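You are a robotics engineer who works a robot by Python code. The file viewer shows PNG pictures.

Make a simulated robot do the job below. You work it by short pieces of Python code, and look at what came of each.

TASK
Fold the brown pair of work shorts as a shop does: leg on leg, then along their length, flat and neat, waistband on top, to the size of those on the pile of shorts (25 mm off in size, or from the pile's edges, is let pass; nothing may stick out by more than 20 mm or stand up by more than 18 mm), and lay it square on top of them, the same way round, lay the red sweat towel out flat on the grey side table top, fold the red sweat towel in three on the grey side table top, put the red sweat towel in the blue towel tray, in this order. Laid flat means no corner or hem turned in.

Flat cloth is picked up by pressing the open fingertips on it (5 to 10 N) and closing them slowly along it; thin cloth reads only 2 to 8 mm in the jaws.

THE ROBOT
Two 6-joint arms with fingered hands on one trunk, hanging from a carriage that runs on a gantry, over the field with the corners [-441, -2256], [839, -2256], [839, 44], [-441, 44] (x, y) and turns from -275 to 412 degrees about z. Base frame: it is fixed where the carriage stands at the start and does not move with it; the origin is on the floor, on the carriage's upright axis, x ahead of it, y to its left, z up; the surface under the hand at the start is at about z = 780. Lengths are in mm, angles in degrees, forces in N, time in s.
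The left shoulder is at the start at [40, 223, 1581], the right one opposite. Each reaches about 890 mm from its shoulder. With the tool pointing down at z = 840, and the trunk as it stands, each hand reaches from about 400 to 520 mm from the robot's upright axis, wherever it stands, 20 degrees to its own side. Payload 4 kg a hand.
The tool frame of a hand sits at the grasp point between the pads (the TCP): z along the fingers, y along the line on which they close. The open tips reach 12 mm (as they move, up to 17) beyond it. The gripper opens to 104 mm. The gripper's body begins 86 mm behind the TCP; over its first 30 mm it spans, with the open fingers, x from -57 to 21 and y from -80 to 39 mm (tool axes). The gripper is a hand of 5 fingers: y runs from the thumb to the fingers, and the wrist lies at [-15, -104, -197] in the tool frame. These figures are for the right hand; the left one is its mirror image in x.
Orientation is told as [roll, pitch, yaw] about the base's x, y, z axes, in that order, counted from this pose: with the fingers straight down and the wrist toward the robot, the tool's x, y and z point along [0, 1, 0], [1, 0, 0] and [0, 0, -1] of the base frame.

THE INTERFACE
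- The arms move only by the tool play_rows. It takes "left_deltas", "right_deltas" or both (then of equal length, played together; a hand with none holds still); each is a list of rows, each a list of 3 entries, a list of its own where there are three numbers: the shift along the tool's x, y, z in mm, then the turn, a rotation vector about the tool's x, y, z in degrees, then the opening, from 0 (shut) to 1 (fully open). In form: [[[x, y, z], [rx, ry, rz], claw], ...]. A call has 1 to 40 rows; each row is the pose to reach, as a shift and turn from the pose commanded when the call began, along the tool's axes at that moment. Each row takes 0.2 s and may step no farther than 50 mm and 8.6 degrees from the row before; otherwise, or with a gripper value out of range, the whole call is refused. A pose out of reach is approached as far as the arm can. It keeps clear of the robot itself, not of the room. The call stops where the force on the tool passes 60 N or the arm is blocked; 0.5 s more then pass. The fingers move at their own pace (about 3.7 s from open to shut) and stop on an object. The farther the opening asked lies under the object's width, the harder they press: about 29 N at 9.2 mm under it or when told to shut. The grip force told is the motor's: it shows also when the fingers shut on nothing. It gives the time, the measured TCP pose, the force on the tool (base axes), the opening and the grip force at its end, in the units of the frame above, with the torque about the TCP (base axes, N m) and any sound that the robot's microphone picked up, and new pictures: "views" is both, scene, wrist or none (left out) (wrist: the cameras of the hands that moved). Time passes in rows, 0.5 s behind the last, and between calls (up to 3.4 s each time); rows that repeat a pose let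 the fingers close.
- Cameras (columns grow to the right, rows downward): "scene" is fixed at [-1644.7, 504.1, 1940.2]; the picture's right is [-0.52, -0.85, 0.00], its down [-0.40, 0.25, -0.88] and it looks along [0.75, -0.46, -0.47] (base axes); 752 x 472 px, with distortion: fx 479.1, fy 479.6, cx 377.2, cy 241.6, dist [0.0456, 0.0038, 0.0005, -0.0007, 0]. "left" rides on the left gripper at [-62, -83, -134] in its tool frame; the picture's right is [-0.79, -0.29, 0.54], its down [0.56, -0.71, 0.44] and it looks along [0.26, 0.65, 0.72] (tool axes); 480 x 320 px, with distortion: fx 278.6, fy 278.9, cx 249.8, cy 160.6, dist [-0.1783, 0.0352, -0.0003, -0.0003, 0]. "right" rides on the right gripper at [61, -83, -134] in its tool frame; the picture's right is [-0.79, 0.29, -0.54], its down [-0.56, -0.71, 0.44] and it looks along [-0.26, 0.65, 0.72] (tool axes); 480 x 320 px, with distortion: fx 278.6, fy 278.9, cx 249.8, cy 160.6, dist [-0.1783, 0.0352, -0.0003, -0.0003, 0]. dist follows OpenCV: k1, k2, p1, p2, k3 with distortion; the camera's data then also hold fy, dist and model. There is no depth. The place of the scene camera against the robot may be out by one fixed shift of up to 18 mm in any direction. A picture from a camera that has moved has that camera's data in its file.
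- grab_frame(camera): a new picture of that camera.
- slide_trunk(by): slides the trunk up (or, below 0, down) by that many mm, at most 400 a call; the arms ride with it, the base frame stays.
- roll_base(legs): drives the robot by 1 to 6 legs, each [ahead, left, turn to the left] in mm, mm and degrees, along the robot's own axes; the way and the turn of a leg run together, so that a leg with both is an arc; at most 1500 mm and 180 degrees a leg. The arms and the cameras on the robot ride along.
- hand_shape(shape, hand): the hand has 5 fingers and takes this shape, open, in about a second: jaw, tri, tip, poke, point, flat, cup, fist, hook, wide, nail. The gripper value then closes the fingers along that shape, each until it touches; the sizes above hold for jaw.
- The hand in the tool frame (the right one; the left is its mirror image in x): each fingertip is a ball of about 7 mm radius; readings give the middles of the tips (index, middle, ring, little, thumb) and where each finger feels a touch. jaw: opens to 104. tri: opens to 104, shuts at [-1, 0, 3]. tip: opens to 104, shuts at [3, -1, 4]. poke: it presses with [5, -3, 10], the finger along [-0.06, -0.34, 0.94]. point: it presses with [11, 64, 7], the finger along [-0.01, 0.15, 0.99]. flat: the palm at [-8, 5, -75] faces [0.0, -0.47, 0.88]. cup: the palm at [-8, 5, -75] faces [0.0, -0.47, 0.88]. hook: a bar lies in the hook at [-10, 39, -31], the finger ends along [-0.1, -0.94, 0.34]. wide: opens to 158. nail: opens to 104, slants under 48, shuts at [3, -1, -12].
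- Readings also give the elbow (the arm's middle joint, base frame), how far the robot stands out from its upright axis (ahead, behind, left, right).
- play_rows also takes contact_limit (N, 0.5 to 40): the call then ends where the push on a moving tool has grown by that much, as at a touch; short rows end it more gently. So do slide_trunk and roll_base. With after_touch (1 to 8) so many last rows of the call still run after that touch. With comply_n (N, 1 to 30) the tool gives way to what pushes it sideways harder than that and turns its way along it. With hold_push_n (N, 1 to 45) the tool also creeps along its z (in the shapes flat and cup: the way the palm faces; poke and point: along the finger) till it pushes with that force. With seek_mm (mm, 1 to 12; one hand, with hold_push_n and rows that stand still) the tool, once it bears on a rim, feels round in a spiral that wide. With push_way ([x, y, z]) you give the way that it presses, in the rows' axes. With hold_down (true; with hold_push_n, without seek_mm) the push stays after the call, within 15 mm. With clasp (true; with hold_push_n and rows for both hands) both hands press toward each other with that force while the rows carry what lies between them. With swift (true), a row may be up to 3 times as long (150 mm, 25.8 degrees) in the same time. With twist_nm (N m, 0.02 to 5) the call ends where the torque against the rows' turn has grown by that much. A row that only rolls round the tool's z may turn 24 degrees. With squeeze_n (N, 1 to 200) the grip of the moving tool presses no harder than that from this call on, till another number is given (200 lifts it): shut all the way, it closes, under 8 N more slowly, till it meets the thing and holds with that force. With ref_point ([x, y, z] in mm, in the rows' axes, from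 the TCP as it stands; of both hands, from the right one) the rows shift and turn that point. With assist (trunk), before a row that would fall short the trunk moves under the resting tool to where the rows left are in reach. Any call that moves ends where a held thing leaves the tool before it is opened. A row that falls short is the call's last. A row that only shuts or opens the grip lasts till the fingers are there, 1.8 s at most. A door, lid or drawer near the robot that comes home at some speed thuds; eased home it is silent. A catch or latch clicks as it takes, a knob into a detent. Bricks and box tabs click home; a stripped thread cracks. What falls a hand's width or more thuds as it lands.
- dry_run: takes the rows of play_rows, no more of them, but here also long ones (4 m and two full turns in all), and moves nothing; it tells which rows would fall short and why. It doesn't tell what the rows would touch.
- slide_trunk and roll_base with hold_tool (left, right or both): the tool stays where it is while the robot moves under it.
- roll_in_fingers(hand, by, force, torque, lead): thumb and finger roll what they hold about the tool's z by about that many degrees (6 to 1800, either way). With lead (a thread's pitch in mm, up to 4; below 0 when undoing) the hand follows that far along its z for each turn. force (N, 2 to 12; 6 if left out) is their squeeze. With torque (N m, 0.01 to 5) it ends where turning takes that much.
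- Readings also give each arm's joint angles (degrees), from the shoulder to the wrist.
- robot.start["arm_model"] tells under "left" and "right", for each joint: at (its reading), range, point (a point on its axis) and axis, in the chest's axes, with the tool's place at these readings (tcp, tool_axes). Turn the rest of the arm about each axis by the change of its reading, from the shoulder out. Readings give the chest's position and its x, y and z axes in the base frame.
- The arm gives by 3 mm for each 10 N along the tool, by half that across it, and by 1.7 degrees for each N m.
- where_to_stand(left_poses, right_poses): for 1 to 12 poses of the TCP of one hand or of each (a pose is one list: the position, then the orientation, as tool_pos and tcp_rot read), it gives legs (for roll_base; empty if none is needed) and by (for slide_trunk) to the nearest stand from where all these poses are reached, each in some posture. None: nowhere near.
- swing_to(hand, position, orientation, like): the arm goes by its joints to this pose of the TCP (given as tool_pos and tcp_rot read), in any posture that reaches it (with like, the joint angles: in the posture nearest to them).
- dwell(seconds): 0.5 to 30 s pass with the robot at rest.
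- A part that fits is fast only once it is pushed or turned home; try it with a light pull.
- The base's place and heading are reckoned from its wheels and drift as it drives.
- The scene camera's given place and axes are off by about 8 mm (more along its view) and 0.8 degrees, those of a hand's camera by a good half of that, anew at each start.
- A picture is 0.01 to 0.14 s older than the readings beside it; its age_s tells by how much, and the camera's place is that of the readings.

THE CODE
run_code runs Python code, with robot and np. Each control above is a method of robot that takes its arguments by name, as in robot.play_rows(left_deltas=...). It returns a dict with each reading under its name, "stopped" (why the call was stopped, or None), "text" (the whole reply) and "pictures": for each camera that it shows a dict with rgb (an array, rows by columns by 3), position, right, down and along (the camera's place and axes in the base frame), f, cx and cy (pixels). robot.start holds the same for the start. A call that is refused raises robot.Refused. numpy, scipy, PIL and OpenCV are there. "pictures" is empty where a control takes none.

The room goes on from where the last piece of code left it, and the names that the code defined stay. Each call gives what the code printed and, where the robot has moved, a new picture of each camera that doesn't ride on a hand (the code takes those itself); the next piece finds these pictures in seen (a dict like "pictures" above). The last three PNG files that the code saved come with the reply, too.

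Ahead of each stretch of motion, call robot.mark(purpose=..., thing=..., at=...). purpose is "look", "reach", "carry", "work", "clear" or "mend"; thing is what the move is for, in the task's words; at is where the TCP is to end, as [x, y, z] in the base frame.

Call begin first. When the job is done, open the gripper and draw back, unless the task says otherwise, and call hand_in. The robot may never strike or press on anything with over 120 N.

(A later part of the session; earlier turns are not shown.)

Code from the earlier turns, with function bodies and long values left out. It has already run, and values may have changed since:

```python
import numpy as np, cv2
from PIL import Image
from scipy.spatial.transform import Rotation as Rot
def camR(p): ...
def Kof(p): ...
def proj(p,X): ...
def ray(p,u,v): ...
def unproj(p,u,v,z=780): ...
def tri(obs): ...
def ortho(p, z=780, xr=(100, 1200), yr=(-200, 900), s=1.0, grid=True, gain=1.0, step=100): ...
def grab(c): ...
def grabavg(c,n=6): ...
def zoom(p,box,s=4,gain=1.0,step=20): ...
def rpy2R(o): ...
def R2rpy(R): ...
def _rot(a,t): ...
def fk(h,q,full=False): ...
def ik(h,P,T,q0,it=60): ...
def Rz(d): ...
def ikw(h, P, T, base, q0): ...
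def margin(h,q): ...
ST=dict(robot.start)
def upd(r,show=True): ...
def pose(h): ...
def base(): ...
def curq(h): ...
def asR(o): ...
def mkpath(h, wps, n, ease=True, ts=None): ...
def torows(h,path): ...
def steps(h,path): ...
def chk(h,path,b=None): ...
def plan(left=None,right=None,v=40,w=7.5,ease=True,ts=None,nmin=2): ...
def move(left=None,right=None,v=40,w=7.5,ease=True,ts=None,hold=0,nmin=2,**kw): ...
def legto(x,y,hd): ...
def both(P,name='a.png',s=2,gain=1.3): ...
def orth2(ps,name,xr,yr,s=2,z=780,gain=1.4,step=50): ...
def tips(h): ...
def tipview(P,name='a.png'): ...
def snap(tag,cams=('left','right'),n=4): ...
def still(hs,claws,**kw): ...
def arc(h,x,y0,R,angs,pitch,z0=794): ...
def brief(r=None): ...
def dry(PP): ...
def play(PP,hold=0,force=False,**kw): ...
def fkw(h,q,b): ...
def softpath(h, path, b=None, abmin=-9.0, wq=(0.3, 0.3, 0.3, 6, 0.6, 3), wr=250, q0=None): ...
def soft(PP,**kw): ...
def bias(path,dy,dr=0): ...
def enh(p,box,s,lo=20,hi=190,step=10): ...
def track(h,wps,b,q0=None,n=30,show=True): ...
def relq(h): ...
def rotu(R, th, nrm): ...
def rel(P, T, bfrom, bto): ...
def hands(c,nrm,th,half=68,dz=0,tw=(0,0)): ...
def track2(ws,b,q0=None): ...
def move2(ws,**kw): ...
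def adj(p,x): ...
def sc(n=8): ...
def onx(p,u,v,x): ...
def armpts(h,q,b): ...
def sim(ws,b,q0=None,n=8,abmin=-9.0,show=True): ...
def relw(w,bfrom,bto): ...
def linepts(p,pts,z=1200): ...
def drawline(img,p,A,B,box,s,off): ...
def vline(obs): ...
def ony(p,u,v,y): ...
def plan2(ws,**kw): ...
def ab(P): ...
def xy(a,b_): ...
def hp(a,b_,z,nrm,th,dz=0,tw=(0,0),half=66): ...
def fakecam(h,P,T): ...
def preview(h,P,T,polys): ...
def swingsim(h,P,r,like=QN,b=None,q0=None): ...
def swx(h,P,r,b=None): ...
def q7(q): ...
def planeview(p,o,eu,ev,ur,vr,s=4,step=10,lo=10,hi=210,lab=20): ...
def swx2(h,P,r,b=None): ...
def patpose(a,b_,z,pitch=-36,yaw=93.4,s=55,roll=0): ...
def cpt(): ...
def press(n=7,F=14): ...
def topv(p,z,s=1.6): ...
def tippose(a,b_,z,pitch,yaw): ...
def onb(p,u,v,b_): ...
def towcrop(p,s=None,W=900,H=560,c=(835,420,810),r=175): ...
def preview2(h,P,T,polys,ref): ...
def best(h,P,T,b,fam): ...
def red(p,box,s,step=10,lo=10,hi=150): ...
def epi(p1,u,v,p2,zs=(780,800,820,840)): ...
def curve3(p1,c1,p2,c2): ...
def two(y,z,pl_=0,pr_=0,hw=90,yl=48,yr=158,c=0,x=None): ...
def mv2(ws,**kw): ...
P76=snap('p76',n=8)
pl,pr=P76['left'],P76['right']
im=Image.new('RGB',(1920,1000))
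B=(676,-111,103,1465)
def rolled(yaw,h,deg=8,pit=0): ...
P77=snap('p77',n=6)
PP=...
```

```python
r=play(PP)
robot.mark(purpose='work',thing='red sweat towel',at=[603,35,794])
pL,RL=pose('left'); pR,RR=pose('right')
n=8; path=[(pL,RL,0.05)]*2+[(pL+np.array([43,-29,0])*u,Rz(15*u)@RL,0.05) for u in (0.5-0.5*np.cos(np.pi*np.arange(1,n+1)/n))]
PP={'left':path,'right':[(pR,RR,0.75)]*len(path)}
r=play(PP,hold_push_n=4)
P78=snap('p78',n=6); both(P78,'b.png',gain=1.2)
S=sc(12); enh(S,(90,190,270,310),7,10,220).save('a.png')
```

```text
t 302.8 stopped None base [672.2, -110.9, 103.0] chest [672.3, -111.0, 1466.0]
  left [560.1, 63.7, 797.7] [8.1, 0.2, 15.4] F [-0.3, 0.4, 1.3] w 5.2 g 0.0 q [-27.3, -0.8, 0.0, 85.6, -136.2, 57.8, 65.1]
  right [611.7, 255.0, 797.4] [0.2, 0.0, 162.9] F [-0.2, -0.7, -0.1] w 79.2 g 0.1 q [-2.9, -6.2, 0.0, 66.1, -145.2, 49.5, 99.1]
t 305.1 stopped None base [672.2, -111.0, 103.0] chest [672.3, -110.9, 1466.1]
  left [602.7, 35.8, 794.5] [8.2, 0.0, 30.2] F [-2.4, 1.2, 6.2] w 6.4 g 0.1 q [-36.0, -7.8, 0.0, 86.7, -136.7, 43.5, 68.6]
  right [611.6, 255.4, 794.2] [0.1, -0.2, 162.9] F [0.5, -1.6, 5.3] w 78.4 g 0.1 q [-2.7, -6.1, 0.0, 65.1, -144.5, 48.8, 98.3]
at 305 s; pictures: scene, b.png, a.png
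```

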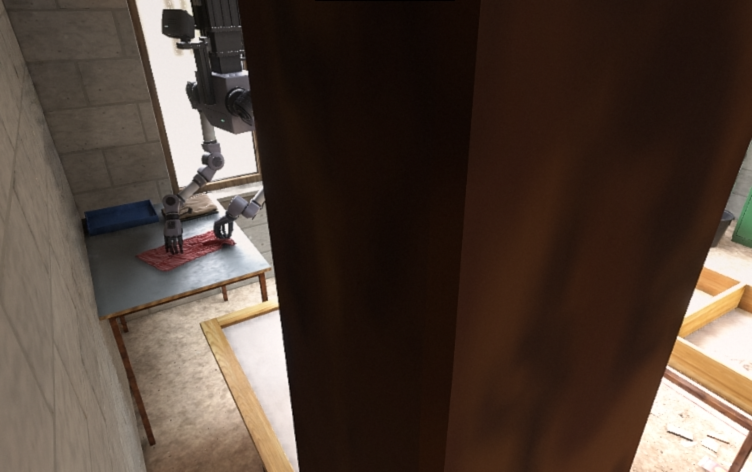

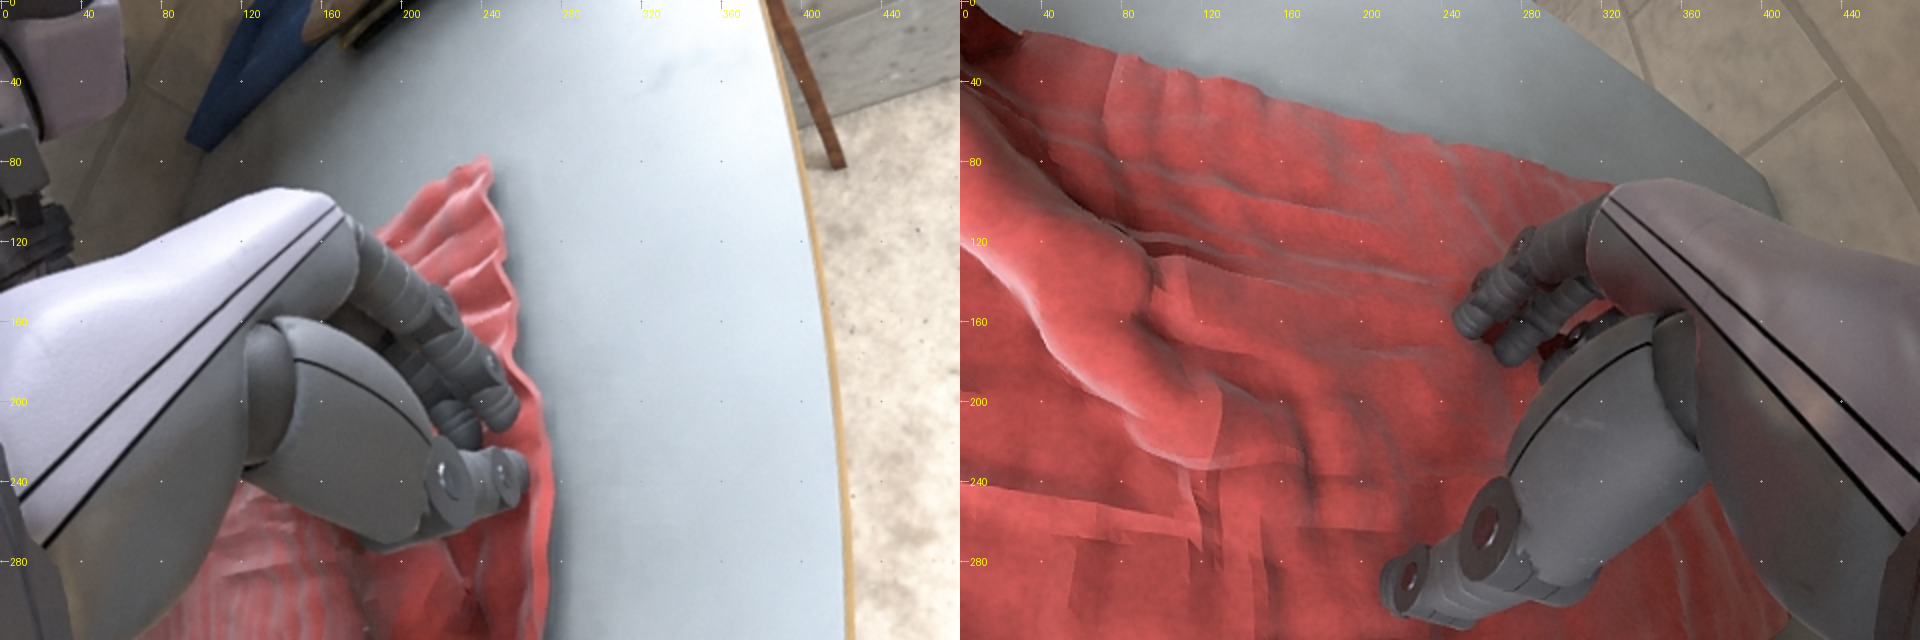

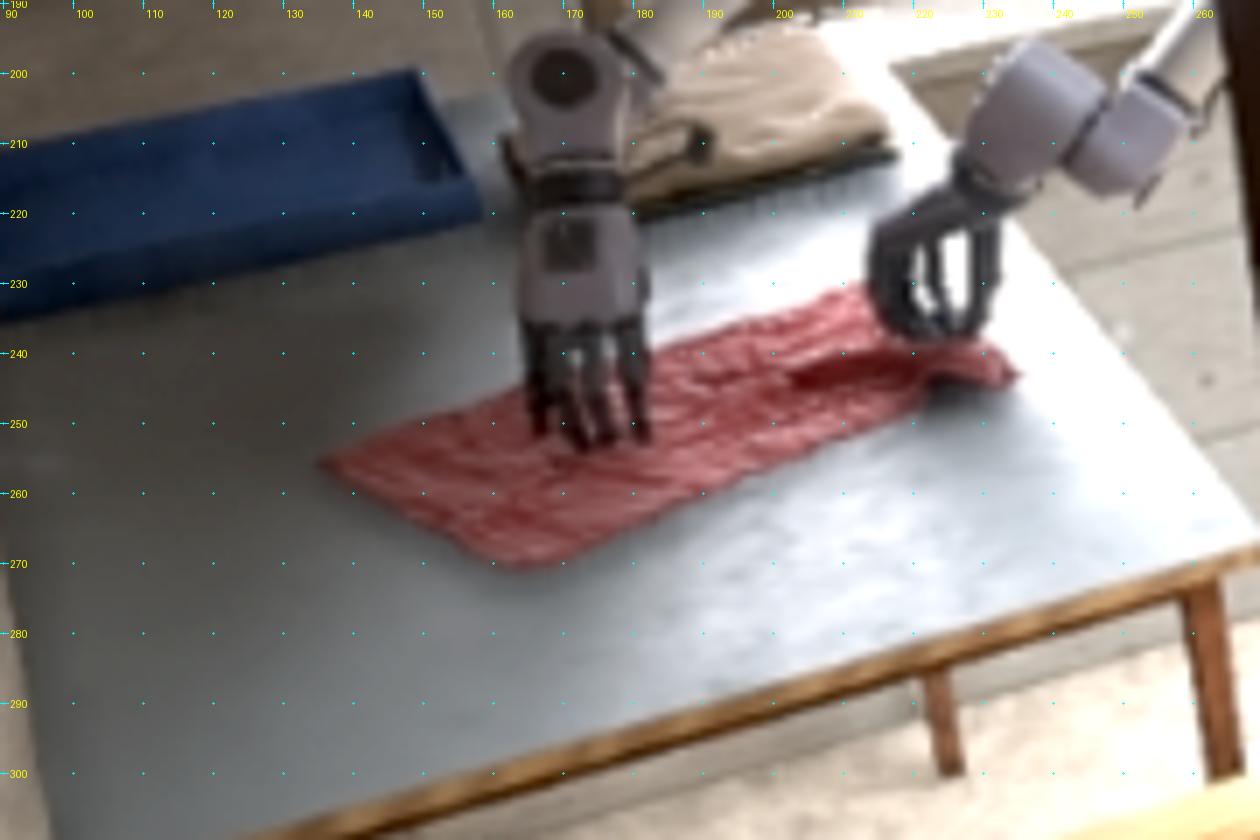

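```python
orth2([P78['left'],P78['right'],S],'a.png',(400,780),(-30,480),s=1.25,z=783,gain=1.2,step=50)
enh(S,(130,220,245,280),14,10,240).save('b.png')
print([unproj(S,*uv,783).round() for uv in ((135,255.5),(162,271),(235,243),(213,230.5),(222,246))])
print(unproj(P78['left'],243,77,783).round())
```

```text
[array([659., 451., 783.]), array([443., 370., 783.]), array([529.,  13., 783.]), array([726.,  69., 783.]), array([532.,  76., 783.])]
[733.  65. 783.]
at 305 s; pictures: a.png, b.png
```

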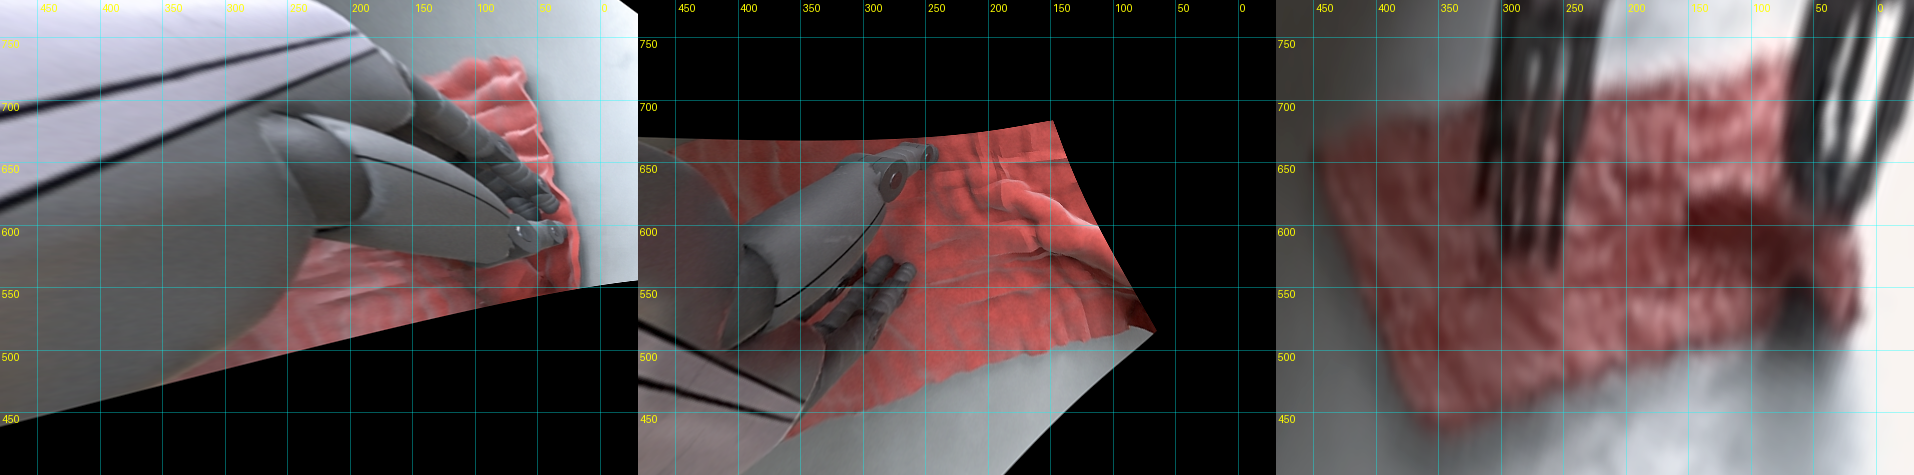

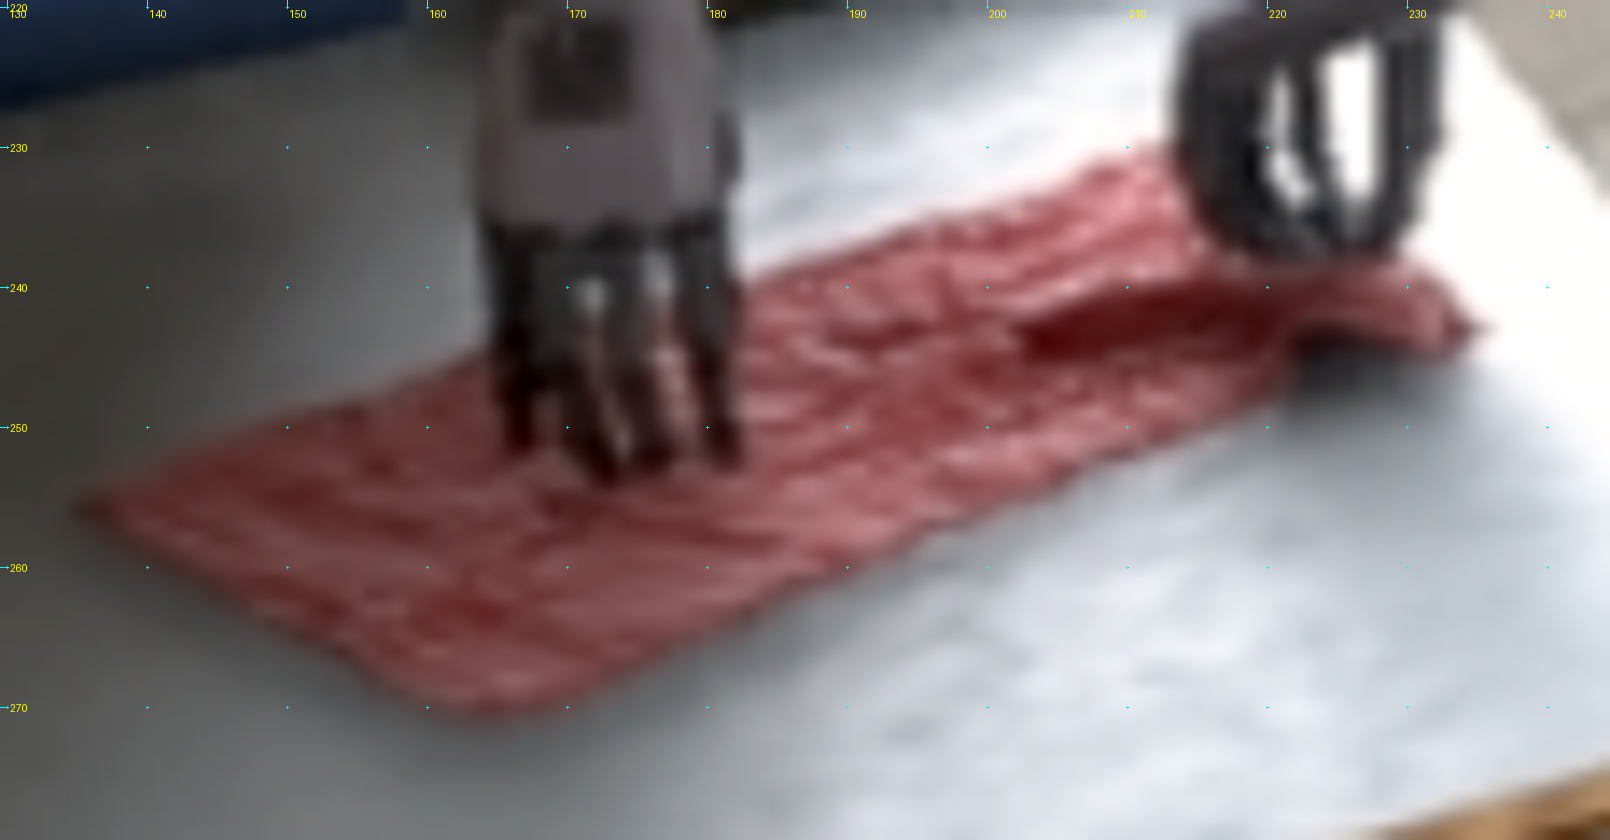

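```python
robot.mark(purpose='work',thing='red sweat towel',at=[594,12,794])
pL,RL=pose('left'); pR,RR=pose('right')
n=5; path=[(pL+np.array([-9,-23,0])*u,RL,0.05) for u in (0.5-0.5*np.cos(np.pi*np.arange(1,n+1)/n))]
r=play({'left':path,'right':[(pR,RR,0.75)]*len(path)},hold_push_n=4)
S1=sc(8); P79=snap('p79',n=4)
pL,RL=pose('left')
robot.mark(purpose='clear',thing='red sweat towel',at=[500,70,905])
PP=plan(left=[(pL+[-4,0,40],RL,0.1),((500,70,905),(0,0,62),0.35)],right=[(pR+[4,0,40],RR,0.7),((720,215,915),(0,0,145),0.35)],v=28,w=7,ts=[1,3.5]); print(len(PP['left']),dry(PP))
r=play(PP)
P80=snap('p80',n=8); both(P80,'b.png',gain=1.2); S=sc(12)
im=Image.new('RGB',(1610,1680)); im.paste(enh(S1,(130,220,245,280),14,10,240),(0,0)); im.paste(enh(S,(130,220,245,280),14,10,240),(0,840)); im.save('a.png')
```

```text
t 306.6 stopped None base [672.2, -110.9, 103.0] chest [672.3, -110.6, 1465.9]
  left [594.3, 13.9, 795.6] [8.2, -0.2, 30.2] F [0.3, 2.9, 4.0] w 6.4 g 0.1 q [-38.8, -6.1, 0.0, 87.8, -133.0, 42.5, 66.1]
  right [611.8, 255.4, 794.4] [0.2, -0.2, 162.9] F [-1.2, -1.0, 3.0] w 77.2 g 0.1 q [-2.8, -6.1, 0.0, 65.2, -144.4, 48.9, 98.2]
10 []
t 309.2 stopped None base [672.2, -110.9, 103.0] chest [672.3, -110.9, 1466.0]
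  left [499.1, 69.4, 903.1] [0.0, 0.4, 61.9] F [-0.2, 0.3, 0.6] w 35.2 g 0.1 q [-38.4, 9.1, 0.0, 113.6, -143.5, 48.3, 128.1]
  right [719.6, 214.3, 913.9] [-0.1, -0.1, 145.0] F [-0.5, -0.3, -0.6] w 34.0 g 0.0 q [-23.3, 6.9, 0.0, 108.3, -146.6, 57.8, 131.2]
at 309 s; pictures: scene, b.png, a.png
```

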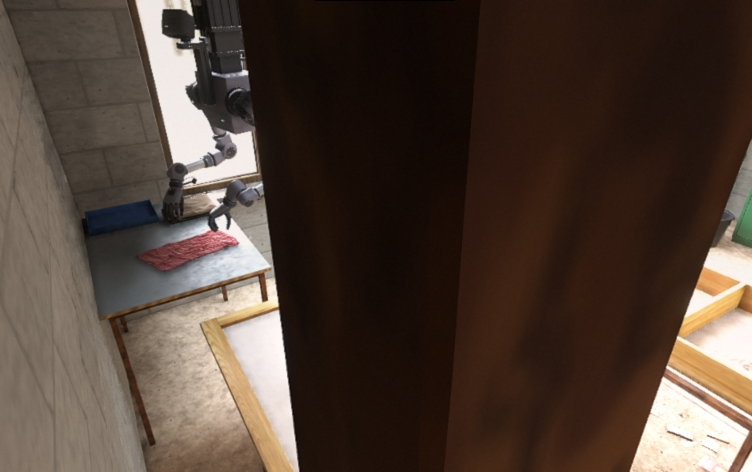

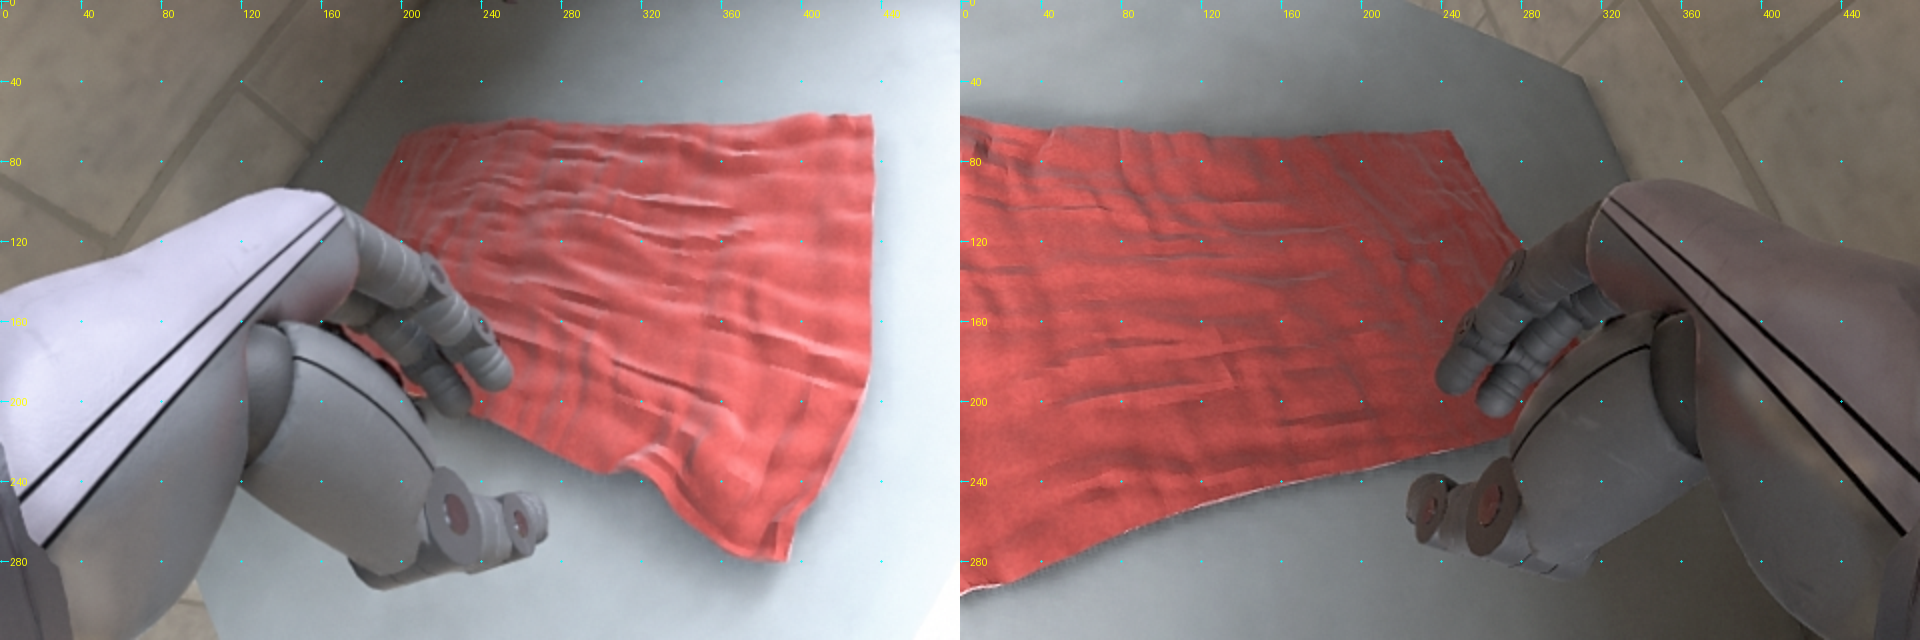

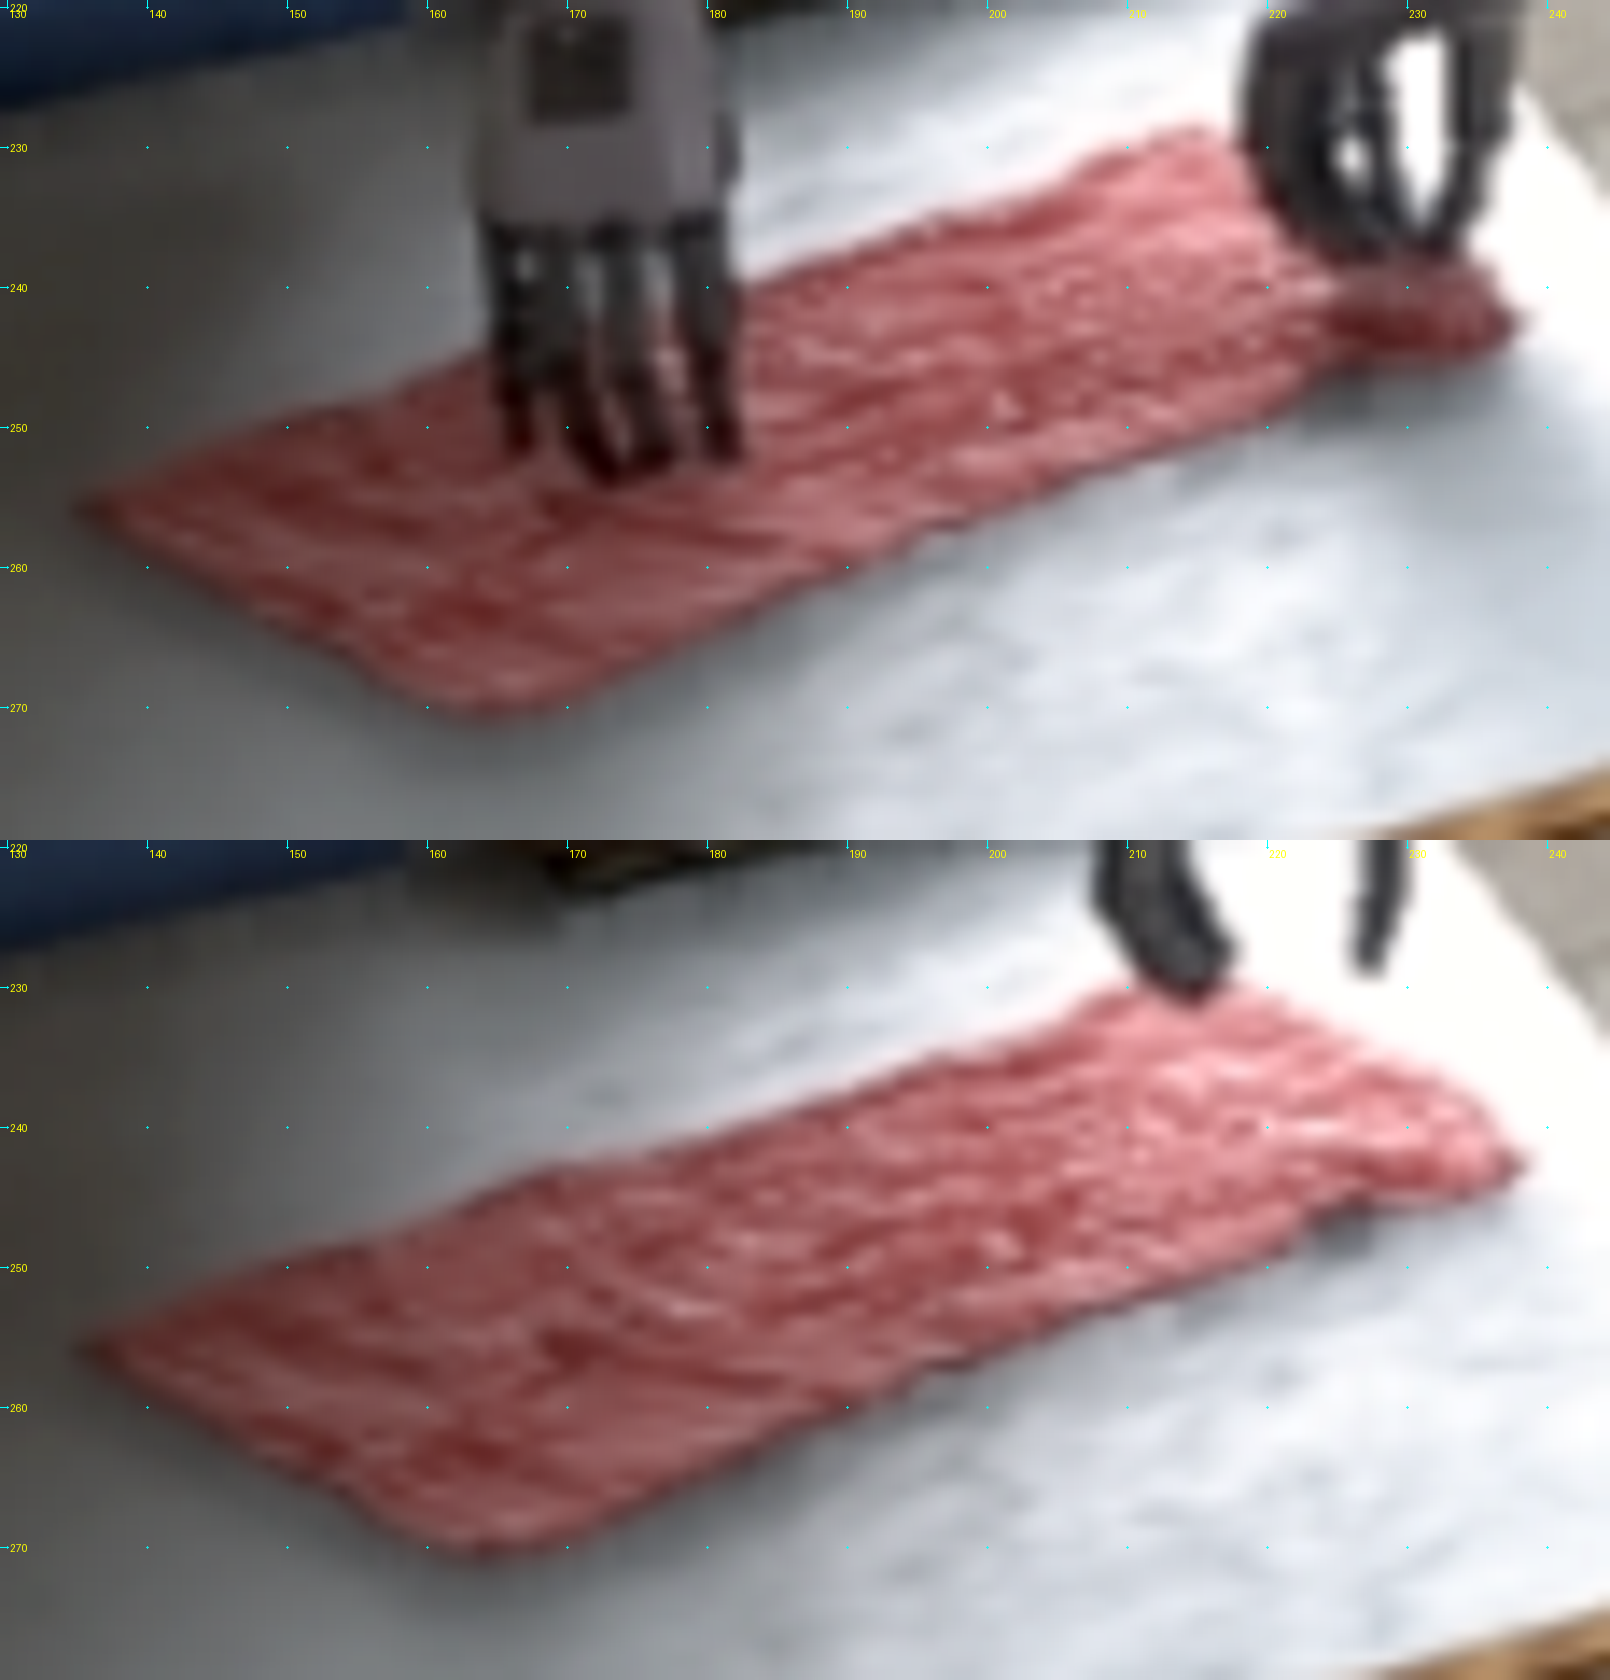

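```python
brief()
pl,pr=P80['left'],P80['right']
orth2([pl,pr],'a.png',(400,780),(-30,480),s=1.85,z=783,gain=1.3,step=50)
im=Image.new('RGB',(1920,1000)); im.paste(red(pl,(285,180,445,300),6,hi=250),(0,0)); im.paste(red(pr,(170,45,310,190),6.8,hi=190),(960,0)); im.save('b.png')
print('C1',unproj(pr,245,64,783).round(),proj(S,unproj(pr,245,64,783)).round(1))
print('C3',unproj(pl,435,57,783).round(),'C4',unproj(pl,393,280,785).round())
```

```text
t 309.2 stopped None base [672.2, -110.9, 103.0] chest [672.3, -110.9, 1466.0]
  left [499.1, 69.4, 903.1] [0.0, 0.4, 61.9] F [-0.2, 0.3, 0.6] w 35.2 g 0.1 q [-38.4, 9.1, 0.0, 113.6, -143.5, 48.3, 128.1]
  right [719.6, 214.3, 913.9] [-0.1, -0.1, 145.0] F [-0.5, -0.3, -0.6] w 34.0 g 0.0 q [-23.3, 6.9, 0.0, 108.3, -146.6, 57.8, 131.2]
C1 [428. 372. 783.] [[162.2 272.6]]
C3 [744.  63. 783.] C4 [519.  -1. 785.]
at 309 s; pictures: a.png, b.png
```

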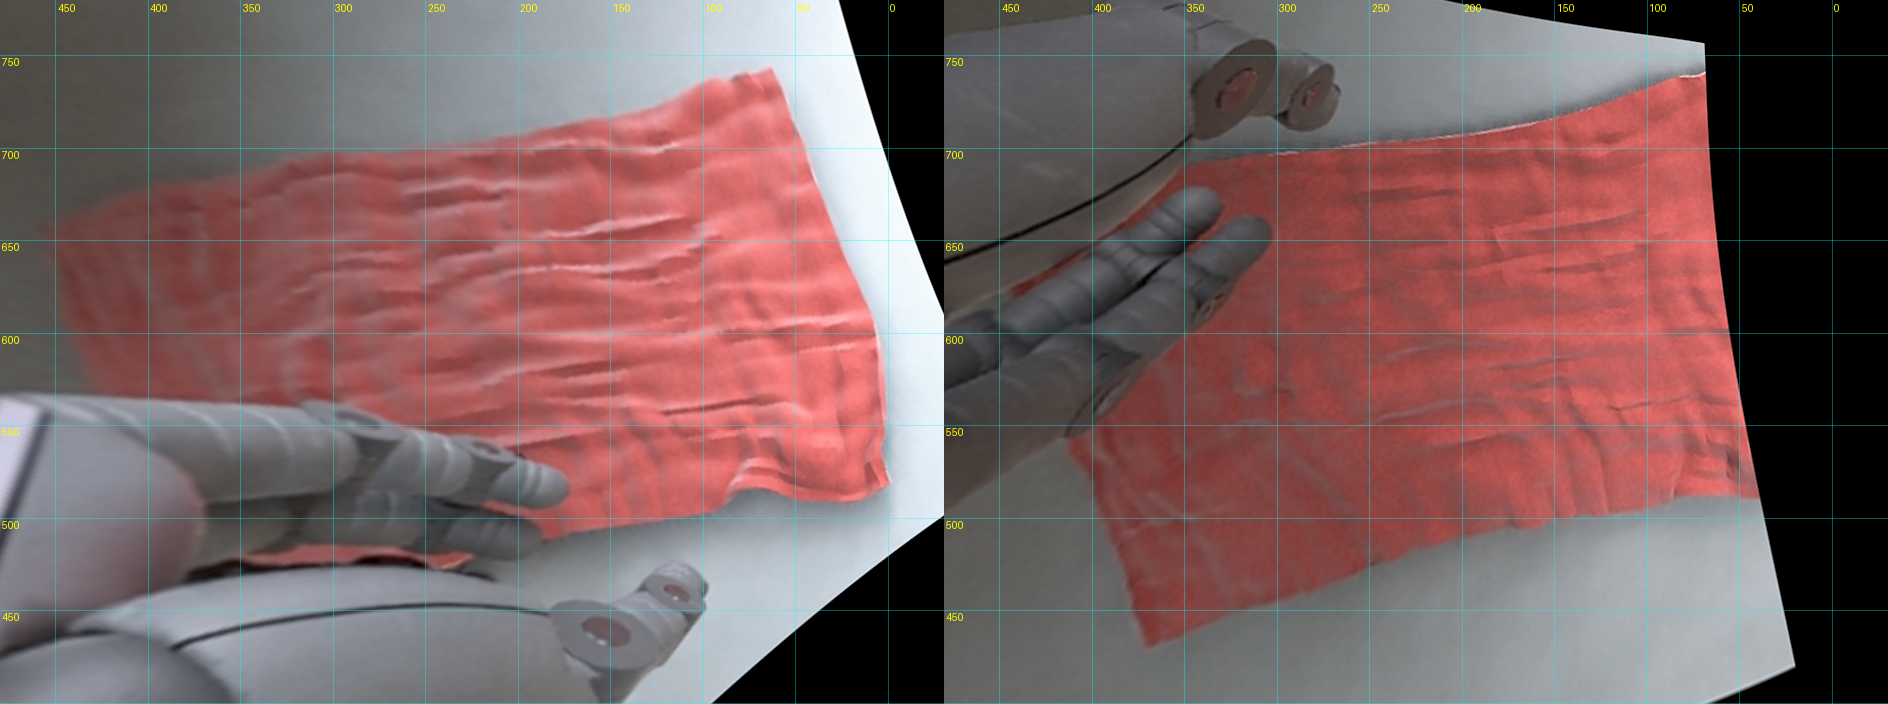

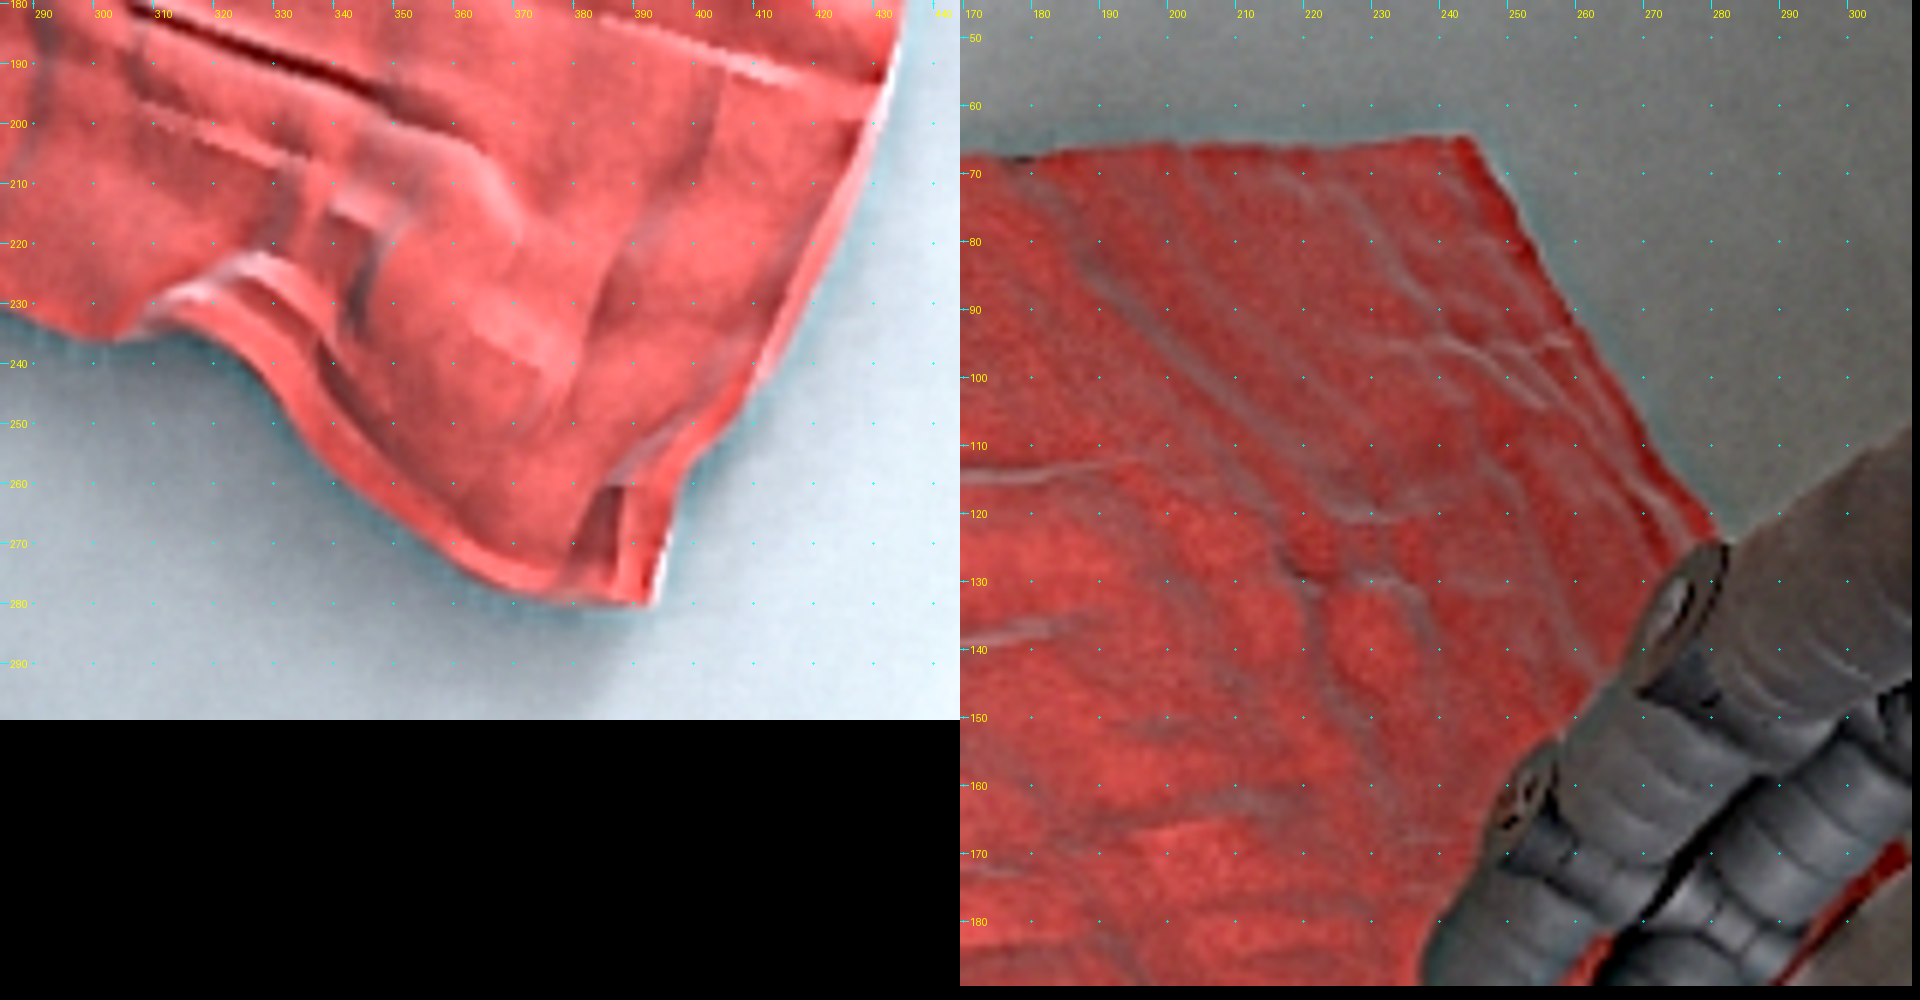

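```python
G=np.array([528.,38,796]); robot.mark(purpose='work',thing='red sweat towel',at=[float(x) for x in G])
PP=plan(left=[(G+[-3,2,35],(0,0,70),0.38),(G,(0,0,70),0.38)],v=22,w=5); print(len(PP['left']),dry(PP),chk('left',PP['left']))
r=play(PP); print(tips('left').round())
r=still(['left'],[0.38,0.38,0.43,0.48,0.48],hold_push_n=7)
pL,RL=pose('left')
robot.mark(purpose='clear',thing='red sweat towel',at=[470,190,900])
PP=plan(left=[(pL+[0,0,35],RL,0.48),((490,110,885),(0,0,64),0.4)],v=26,w=6); r=play(PP)
P81=snap('p81',n=8); S=sc(12); enh(S,(130,220,245,280),14,10,240).save('a.png'); both(P81,'b.png',gain=1.2)
```

```text
8 [] (20, np.float64(0.0))
t 311.3 stopped None base [672.2, -110.9, 103.0] chest [672.3, -111.0, 1466.0]
  left [528.5, 37.8, 796.2] [-0.3, 0.0, 69.8] F [-0.3, 0.6, 0.8] w 38.8 g 0.0 q [-38.4, -0.6, 0.0, 88.8, -132.2, 26.5, 107.2]
  right [719.4, 214.4, 913.9] [-0.2, 0.0, 145.1] F [-0.5, -0.4, -0.5] w 36.0 g 0.0 q [-23.2, 6.9, 0.0, 108.3, -146.7, 57.9, 131.1]
[[545.  60. 793.]
 [528.  65. 792.]
 [512.  73. 796.]
 [493.  81. 808.]
 [519.  12. 794.]]
t 313.2 stopped None base [672.2, -110.9, 103.0] chest [672.1, -111.0, 1466.0]
  left [528.1, 37.7, 794.4] [-0.1, -0.2, 69.7] F [-1.5, -0.5, 7.2] w 52.4 g 2.2 q [-38.3, -0.8, 0.0, 88.1, -131.0, 26.0, 105.7]
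  right [719.2, 214.5, 913.8] [-0.2, 0.0, 145.1] F [-0.5, -0.6, -0.3] w 36.0 g 0.1 q [-23.2, 6.9, 0.0, 108.3, -146.7, 57.8, 131.1]
t 315.3 stopped None base [672.2, -110.9, 103.0] chest [672.4, -111.0, 1466.0]
  left [490.2, 109.8, 882.0] [0.0, 0.1, 64.4] F [-0.4, 0.4, 0.4] w 42.4 g 0.0 q [-31.4, 7.3, 0.0, 106.6, -144.7, 47.8, 129.1]
  right [719.6, 214.4, 913.9] [-0.2, 0.0, 145.1] F [-0.6, -0.8, -0.3] w 36.0 g 0.0 q [-23.2, 6.9, 0.0, 108.3, -146.7, 57.9, 131.1]
at 315 s; pictures: scene, a.png, b.png
```

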